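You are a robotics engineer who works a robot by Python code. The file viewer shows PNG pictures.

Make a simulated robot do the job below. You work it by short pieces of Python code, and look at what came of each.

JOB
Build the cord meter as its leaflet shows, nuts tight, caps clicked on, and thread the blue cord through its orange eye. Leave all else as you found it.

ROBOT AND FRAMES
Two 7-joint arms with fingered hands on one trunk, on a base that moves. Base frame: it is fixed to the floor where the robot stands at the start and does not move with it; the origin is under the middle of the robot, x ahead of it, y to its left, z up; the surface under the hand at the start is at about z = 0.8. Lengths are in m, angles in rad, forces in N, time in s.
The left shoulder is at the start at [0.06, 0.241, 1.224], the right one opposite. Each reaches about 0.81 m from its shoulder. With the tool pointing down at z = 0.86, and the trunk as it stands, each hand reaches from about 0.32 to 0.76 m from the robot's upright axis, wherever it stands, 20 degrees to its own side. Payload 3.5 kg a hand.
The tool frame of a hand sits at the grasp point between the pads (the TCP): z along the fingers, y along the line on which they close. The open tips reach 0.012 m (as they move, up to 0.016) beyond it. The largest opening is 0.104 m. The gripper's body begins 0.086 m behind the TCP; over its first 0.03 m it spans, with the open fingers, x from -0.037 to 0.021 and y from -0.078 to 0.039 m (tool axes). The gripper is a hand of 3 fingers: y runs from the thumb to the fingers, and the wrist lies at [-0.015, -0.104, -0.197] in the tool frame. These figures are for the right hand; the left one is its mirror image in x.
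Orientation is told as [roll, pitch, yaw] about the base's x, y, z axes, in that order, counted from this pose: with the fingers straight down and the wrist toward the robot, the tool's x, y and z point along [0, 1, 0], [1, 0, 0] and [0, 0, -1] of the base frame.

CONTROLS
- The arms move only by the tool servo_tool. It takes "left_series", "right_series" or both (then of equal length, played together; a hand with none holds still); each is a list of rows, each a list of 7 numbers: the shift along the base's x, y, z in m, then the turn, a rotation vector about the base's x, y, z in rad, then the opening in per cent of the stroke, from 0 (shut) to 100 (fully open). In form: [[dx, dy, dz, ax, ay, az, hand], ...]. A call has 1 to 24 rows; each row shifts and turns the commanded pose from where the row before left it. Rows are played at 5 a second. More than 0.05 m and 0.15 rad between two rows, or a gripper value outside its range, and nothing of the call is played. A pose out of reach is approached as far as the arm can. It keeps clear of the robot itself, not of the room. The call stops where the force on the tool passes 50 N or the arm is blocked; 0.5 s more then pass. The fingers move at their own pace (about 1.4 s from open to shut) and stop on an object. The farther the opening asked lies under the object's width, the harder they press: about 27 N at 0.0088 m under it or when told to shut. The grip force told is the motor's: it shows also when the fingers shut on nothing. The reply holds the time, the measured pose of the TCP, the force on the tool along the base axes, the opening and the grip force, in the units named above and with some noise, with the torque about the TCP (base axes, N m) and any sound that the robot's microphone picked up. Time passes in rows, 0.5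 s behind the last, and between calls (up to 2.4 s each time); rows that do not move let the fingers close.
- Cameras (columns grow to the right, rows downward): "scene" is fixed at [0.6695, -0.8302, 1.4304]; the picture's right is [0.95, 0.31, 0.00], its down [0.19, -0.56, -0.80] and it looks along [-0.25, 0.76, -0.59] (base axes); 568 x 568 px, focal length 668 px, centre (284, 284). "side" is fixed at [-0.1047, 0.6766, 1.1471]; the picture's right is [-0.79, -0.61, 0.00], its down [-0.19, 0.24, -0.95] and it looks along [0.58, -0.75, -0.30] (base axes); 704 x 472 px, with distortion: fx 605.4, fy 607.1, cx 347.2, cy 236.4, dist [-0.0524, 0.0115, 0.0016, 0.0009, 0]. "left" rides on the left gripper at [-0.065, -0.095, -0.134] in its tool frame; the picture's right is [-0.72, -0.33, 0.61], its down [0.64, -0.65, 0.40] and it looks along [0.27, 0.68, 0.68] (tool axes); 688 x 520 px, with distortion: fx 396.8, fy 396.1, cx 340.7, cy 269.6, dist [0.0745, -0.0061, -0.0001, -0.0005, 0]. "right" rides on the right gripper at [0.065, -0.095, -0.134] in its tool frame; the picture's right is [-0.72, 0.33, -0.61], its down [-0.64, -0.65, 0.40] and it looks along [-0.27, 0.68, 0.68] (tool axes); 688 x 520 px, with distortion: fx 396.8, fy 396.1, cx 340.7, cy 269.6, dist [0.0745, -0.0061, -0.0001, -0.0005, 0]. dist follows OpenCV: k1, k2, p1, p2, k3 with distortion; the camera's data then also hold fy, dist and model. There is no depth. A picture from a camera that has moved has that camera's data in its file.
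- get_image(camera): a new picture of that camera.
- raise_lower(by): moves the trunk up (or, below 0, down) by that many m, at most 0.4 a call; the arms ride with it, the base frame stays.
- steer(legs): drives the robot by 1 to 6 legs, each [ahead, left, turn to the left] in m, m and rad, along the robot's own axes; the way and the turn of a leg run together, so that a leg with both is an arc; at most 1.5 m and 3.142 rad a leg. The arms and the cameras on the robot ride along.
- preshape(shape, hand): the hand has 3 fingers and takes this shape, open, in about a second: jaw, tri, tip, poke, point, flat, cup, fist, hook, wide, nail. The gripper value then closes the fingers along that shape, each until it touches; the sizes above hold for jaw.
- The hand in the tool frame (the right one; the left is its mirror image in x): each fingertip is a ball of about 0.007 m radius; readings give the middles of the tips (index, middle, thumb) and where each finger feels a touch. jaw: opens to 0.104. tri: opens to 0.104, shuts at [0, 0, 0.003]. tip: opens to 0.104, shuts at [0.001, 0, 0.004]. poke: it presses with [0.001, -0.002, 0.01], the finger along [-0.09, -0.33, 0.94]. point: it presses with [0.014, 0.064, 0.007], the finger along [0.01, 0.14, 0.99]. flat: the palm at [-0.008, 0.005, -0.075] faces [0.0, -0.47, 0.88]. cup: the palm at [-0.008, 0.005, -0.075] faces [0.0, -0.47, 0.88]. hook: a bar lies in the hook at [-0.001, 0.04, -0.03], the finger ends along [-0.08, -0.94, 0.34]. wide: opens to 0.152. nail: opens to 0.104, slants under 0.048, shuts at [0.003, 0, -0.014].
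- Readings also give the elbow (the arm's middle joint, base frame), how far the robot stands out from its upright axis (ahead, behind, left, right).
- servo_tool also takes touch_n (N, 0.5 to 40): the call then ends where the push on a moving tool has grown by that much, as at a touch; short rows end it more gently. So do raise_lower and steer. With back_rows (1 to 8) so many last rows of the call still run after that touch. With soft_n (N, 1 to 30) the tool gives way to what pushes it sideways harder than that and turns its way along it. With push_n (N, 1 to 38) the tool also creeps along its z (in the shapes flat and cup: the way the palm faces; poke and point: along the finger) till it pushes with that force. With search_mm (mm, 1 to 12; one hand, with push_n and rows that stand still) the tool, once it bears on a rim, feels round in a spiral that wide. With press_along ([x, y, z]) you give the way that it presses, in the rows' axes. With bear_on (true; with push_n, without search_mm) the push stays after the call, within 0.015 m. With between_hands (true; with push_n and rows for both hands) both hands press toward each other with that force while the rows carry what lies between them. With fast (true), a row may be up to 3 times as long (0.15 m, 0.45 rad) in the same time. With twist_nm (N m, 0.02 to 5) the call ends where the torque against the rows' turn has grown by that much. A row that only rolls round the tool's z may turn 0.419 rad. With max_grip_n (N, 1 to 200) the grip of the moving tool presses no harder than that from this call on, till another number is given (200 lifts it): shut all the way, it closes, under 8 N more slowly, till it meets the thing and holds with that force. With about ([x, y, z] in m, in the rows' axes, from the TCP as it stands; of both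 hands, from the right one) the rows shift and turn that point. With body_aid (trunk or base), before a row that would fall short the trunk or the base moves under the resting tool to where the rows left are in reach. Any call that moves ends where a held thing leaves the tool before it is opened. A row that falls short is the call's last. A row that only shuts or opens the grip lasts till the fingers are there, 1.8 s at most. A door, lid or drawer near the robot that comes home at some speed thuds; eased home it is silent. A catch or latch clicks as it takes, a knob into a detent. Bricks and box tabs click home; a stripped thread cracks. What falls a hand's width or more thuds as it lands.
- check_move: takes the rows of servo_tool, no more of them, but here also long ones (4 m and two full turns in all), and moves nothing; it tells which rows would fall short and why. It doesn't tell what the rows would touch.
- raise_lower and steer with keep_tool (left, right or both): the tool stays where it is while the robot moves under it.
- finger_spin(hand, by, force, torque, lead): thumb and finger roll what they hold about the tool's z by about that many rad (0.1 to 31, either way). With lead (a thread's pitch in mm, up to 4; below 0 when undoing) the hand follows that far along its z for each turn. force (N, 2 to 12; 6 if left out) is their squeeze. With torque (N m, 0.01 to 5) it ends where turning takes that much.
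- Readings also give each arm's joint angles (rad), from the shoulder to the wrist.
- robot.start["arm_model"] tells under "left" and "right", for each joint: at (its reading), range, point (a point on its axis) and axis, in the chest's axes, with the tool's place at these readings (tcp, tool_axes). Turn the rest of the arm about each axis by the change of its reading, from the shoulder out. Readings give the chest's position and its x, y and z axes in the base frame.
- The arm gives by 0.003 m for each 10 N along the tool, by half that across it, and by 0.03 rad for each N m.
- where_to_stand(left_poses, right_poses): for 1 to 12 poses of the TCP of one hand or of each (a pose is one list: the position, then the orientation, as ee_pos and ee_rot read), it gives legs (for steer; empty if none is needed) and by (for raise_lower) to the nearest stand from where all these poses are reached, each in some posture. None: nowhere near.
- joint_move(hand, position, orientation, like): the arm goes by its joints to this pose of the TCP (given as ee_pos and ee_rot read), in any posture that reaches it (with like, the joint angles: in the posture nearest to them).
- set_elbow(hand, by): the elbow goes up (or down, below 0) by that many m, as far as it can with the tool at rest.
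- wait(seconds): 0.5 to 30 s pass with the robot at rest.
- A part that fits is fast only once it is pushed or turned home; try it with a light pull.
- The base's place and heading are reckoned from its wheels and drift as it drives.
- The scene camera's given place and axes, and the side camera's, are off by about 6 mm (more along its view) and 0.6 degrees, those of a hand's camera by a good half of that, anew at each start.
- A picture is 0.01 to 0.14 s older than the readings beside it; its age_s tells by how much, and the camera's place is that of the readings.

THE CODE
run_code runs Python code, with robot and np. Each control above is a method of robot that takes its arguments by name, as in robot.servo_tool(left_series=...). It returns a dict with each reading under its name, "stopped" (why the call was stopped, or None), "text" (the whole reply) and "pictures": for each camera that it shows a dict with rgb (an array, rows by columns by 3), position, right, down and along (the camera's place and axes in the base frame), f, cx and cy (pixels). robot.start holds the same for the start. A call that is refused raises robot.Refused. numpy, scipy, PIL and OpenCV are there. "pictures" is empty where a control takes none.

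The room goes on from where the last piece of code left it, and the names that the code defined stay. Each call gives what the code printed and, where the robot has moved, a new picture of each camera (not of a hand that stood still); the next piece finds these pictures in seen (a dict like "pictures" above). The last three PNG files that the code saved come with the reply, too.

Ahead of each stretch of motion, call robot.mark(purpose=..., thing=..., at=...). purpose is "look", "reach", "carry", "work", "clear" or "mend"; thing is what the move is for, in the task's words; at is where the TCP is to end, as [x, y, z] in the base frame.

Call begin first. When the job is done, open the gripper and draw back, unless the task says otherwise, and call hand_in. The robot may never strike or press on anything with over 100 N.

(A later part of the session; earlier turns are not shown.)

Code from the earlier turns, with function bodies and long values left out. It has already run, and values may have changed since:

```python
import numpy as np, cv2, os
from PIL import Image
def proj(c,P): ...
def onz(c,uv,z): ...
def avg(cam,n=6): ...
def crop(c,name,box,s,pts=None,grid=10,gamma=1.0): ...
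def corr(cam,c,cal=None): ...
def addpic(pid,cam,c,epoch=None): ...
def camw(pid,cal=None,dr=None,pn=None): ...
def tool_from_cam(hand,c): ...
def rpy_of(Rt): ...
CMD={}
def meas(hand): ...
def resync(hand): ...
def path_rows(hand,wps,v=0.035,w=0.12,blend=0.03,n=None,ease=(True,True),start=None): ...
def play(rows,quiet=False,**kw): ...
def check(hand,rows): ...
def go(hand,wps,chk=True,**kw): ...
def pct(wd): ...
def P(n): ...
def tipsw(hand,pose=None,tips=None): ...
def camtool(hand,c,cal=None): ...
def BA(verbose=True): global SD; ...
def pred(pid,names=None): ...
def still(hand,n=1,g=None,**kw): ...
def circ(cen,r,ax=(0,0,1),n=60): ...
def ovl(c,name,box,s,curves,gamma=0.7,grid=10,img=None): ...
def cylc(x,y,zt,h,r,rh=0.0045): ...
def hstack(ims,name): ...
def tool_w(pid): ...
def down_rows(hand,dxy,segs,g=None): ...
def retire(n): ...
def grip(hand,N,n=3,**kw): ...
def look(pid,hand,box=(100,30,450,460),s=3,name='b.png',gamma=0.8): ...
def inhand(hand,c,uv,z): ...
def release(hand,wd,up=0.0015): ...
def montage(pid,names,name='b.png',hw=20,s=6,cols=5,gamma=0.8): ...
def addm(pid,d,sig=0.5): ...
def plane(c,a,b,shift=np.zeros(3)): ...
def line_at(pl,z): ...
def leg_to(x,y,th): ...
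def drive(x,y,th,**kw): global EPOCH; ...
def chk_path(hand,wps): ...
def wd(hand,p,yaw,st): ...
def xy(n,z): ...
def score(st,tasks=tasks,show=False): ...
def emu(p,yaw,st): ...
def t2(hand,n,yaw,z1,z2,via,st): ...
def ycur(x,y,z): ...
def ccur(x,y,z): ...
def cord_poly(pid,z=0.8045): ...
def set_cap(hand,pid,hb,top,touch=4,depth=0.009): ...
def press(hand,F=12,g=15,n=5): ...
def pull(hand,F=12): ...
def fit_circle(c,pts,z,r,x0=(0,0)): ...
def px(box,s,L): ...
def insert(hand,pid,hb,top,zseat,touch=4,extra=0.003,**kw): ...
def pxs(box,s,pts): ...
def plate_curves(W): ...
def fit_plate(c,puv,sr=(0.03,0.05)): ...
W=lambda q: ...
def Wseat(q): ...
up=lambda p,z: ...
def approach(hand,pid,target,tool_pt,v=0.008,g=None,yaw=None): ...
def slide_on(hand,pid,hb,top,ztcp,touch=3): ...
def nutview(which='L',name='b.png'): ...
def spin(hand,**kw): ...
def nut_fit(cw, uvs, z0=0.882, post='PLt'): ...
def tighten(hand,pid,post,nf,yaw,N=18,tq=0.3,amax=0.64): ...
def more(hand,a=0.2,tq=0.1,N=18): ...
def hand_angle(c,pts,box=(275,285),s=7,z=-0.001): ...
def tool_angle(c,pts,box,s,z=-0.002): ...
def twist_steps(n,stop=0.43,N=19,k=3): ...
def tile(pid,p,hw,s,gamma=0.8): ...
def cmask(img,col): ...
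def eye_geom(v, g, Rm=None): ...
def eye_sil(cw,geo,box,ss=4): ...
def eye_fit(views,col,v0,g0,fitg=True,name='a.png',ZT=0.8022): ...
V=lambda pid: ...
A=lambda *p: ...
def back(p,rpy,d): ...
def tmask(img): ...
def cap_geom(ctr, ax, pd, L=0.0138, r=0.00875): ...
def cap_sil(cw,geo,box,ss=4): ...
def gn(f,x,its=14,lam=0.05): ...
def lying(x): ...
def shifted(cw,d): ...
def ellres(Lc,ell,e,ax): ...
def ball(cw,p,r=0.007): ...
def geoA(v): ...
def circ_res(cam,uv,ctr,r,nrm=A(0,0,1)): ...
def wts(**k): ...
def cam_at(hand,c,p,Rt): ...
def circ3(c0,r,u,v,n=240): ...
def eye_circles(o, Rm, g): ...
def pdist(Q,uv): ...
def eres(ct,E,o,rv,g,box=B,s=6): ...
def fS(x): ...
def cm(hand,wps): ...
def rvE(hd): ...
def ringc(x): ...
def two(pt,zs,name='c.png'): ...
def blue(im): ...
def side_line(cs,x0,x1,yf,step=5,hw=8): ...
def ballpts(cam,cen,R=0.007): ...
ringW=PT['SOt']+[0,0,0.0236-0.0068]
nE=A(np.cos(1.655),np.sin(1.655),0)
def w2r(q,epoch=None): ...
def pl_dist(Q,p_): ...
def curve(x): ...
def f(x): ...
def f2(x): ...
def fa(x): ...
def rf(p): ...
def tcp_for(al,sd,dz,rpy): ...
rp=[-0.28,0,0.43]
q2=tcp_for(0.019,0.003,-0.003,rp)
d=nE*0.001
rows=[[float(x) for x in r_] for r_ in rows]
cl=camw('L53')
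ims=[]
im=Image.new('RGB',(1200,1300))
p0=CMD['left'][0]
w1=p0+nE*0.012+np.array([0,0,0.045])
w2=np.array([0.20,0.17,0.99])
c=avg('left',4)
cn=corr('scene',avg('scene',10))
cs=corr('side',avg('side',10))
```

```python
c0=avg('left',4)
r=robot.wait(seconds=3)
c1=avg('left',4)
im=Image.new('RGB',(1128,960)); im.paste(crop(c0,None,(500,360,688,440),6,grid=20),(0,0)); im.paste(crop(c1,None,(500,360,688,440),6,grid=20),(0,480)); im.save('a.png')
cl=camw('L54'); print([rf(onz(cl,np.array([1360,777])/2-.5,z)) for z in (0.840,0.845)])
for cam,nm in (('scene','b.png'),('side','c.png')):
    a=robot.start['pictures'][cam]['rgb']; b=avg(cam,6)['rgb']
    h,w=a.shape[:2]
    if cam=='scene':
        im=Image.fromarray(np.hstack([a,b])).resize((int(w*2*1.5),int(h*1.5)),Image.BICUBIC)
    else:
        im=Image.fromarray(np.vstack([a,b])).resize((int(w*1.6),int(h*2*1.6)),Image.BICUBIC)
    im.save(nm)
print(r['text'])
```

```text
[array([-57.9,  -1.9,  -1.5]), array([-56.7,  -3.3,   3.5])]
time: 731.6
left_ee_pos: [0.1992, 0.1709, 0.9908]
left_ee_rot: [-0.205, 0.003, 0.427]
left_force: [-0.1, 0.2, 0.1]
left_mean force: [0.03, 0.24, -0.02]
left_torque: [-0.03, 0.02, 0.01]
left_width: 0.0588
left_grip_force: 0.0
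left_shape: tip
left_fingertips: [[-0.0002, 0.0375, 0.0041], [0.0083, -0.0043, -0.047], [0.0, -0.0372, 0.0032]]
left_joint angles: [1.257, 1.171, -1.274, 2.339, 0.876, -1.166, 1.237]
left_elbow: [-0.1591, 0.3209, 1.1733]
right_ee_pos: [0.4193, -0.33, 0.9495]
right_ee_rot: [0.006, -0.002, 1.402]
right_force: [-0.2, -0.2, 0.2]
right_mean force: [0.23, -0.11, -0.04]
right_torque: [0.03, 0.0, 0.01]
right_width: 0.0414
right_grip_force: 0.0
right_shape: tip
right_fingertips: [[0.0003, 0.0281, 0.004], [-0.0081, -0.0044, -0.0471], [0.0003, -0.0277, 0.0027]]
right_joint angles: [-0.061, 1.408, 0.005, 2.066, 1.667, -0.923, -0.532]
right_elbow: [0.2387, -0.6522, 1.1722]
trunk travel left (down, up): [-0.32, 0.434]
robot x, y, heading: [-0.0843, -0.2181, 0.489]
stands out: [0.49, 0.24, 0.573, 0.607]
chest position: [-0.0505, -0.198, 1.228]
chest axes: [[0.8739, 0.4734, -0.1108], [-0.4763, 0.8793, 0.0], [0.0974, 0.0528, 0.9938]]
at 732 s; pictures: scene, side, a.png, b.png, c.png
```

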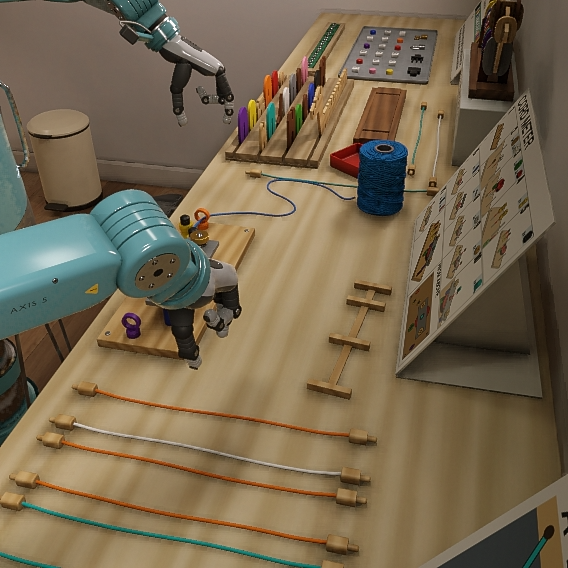

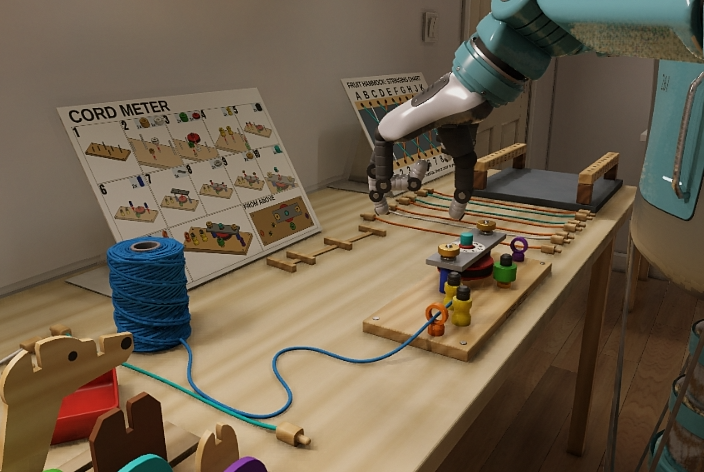

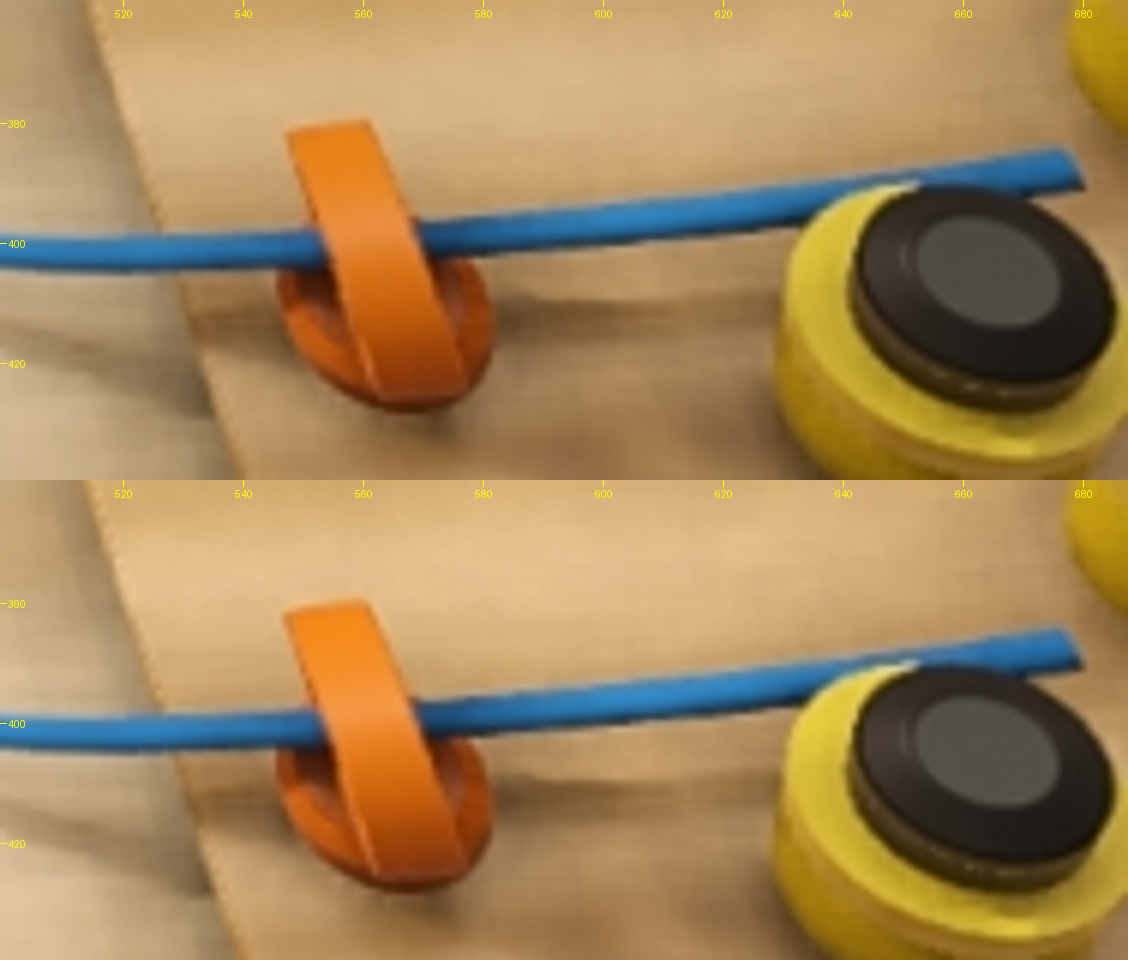

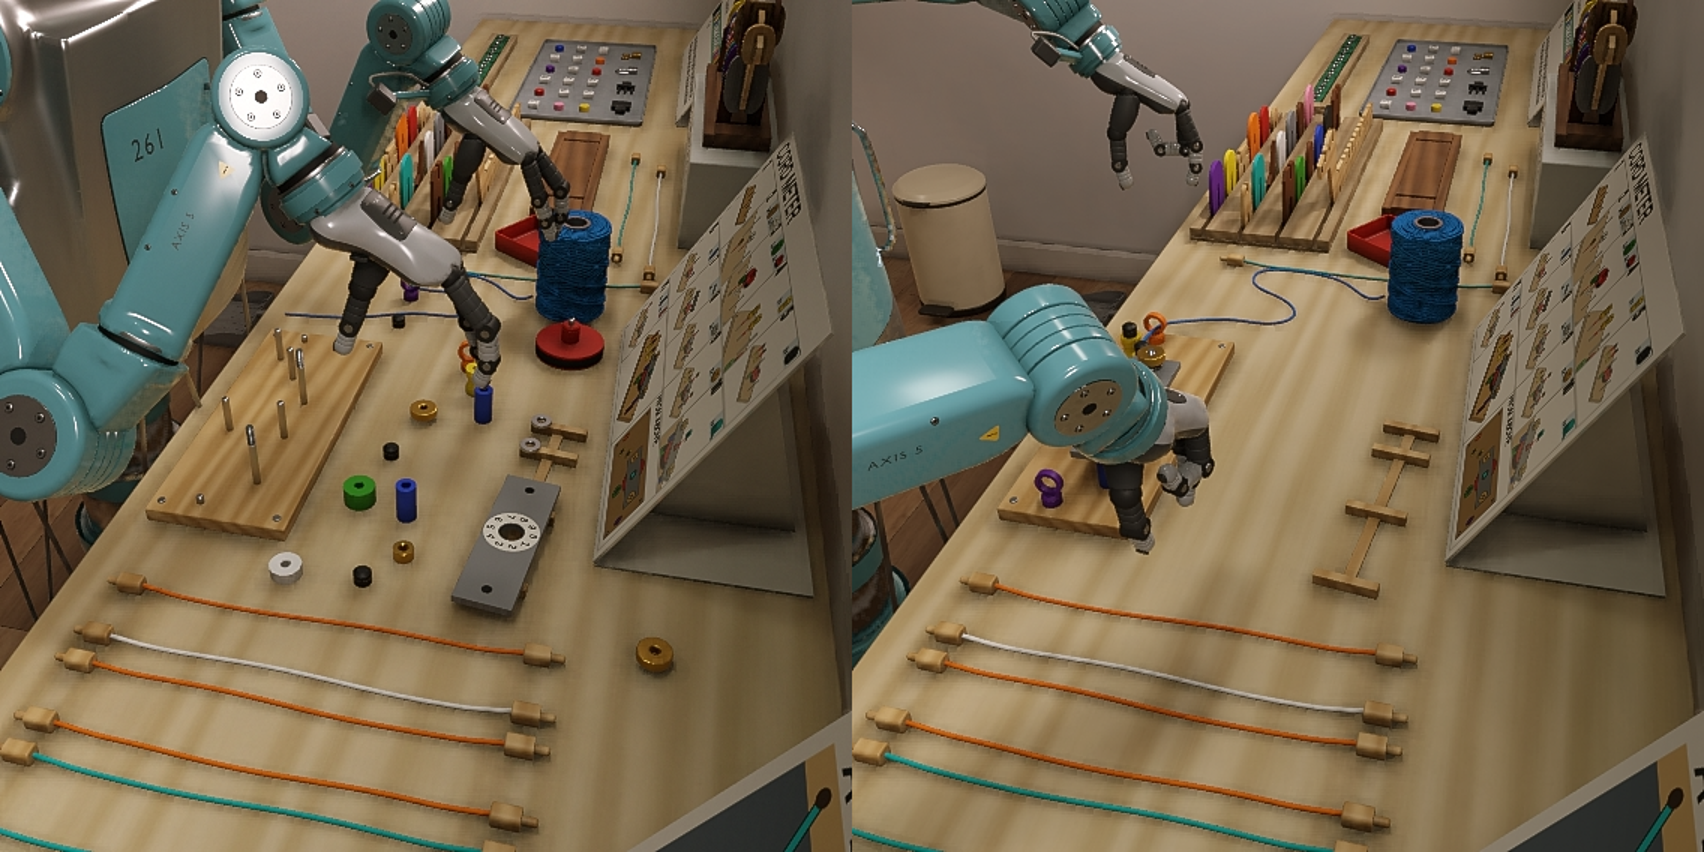

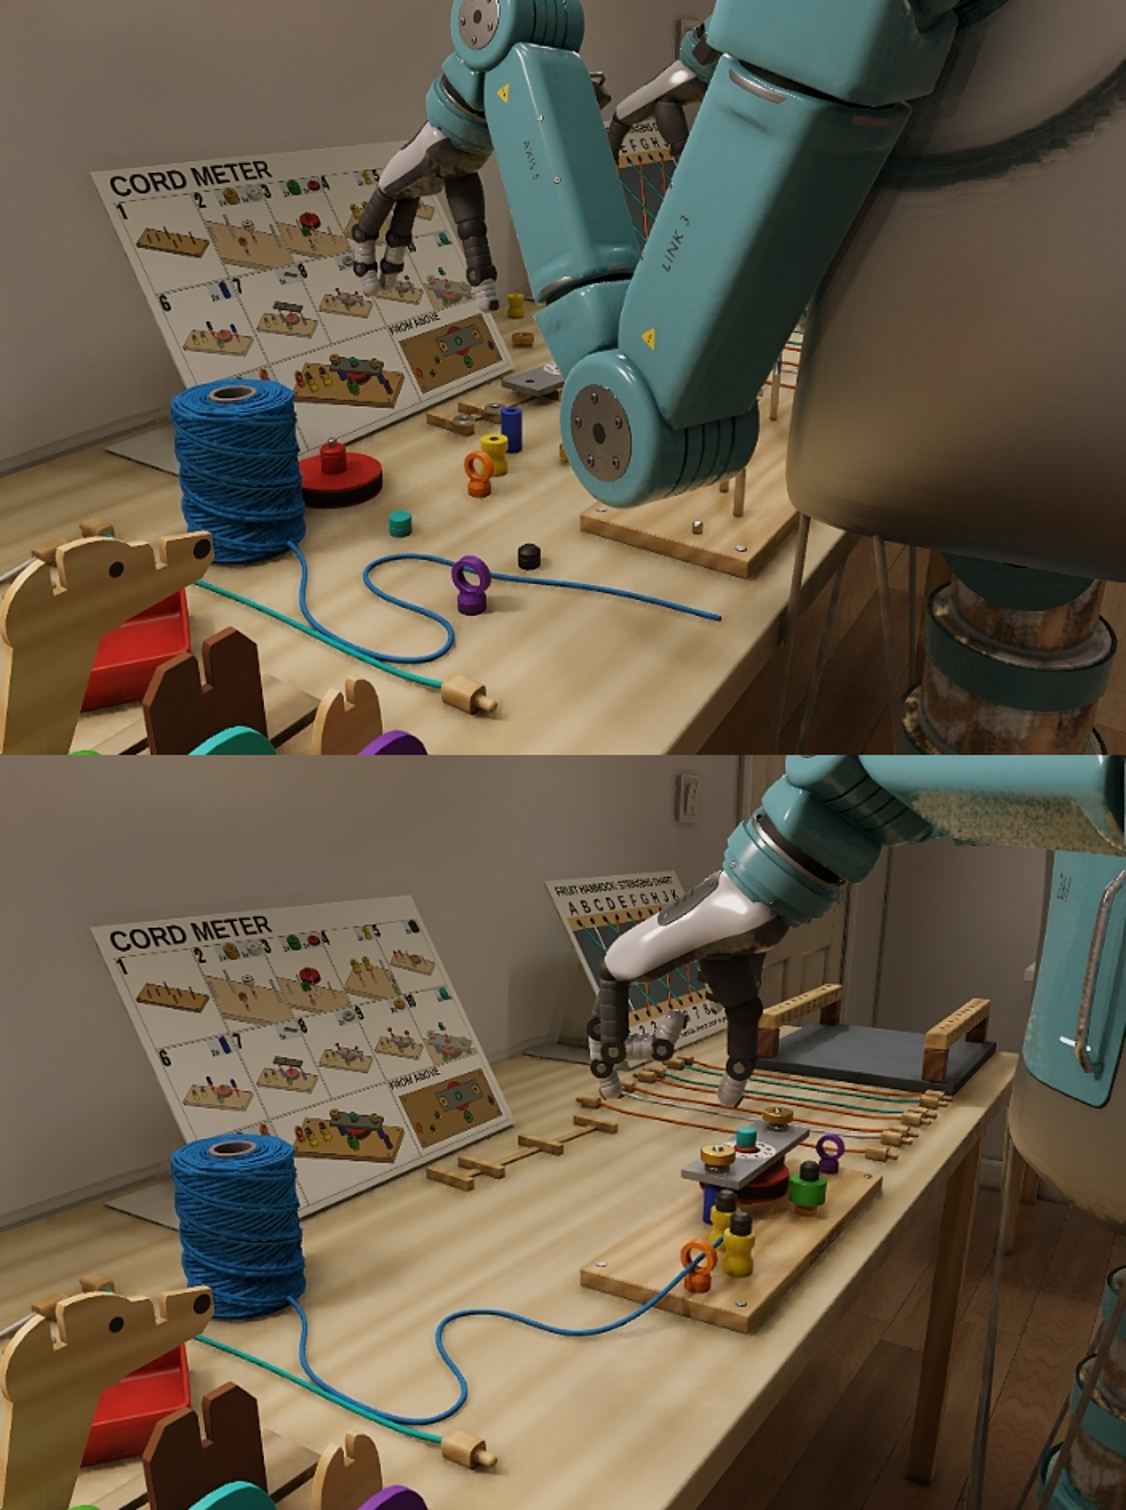

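Request:
hand_in()

```text
Handed in.
```

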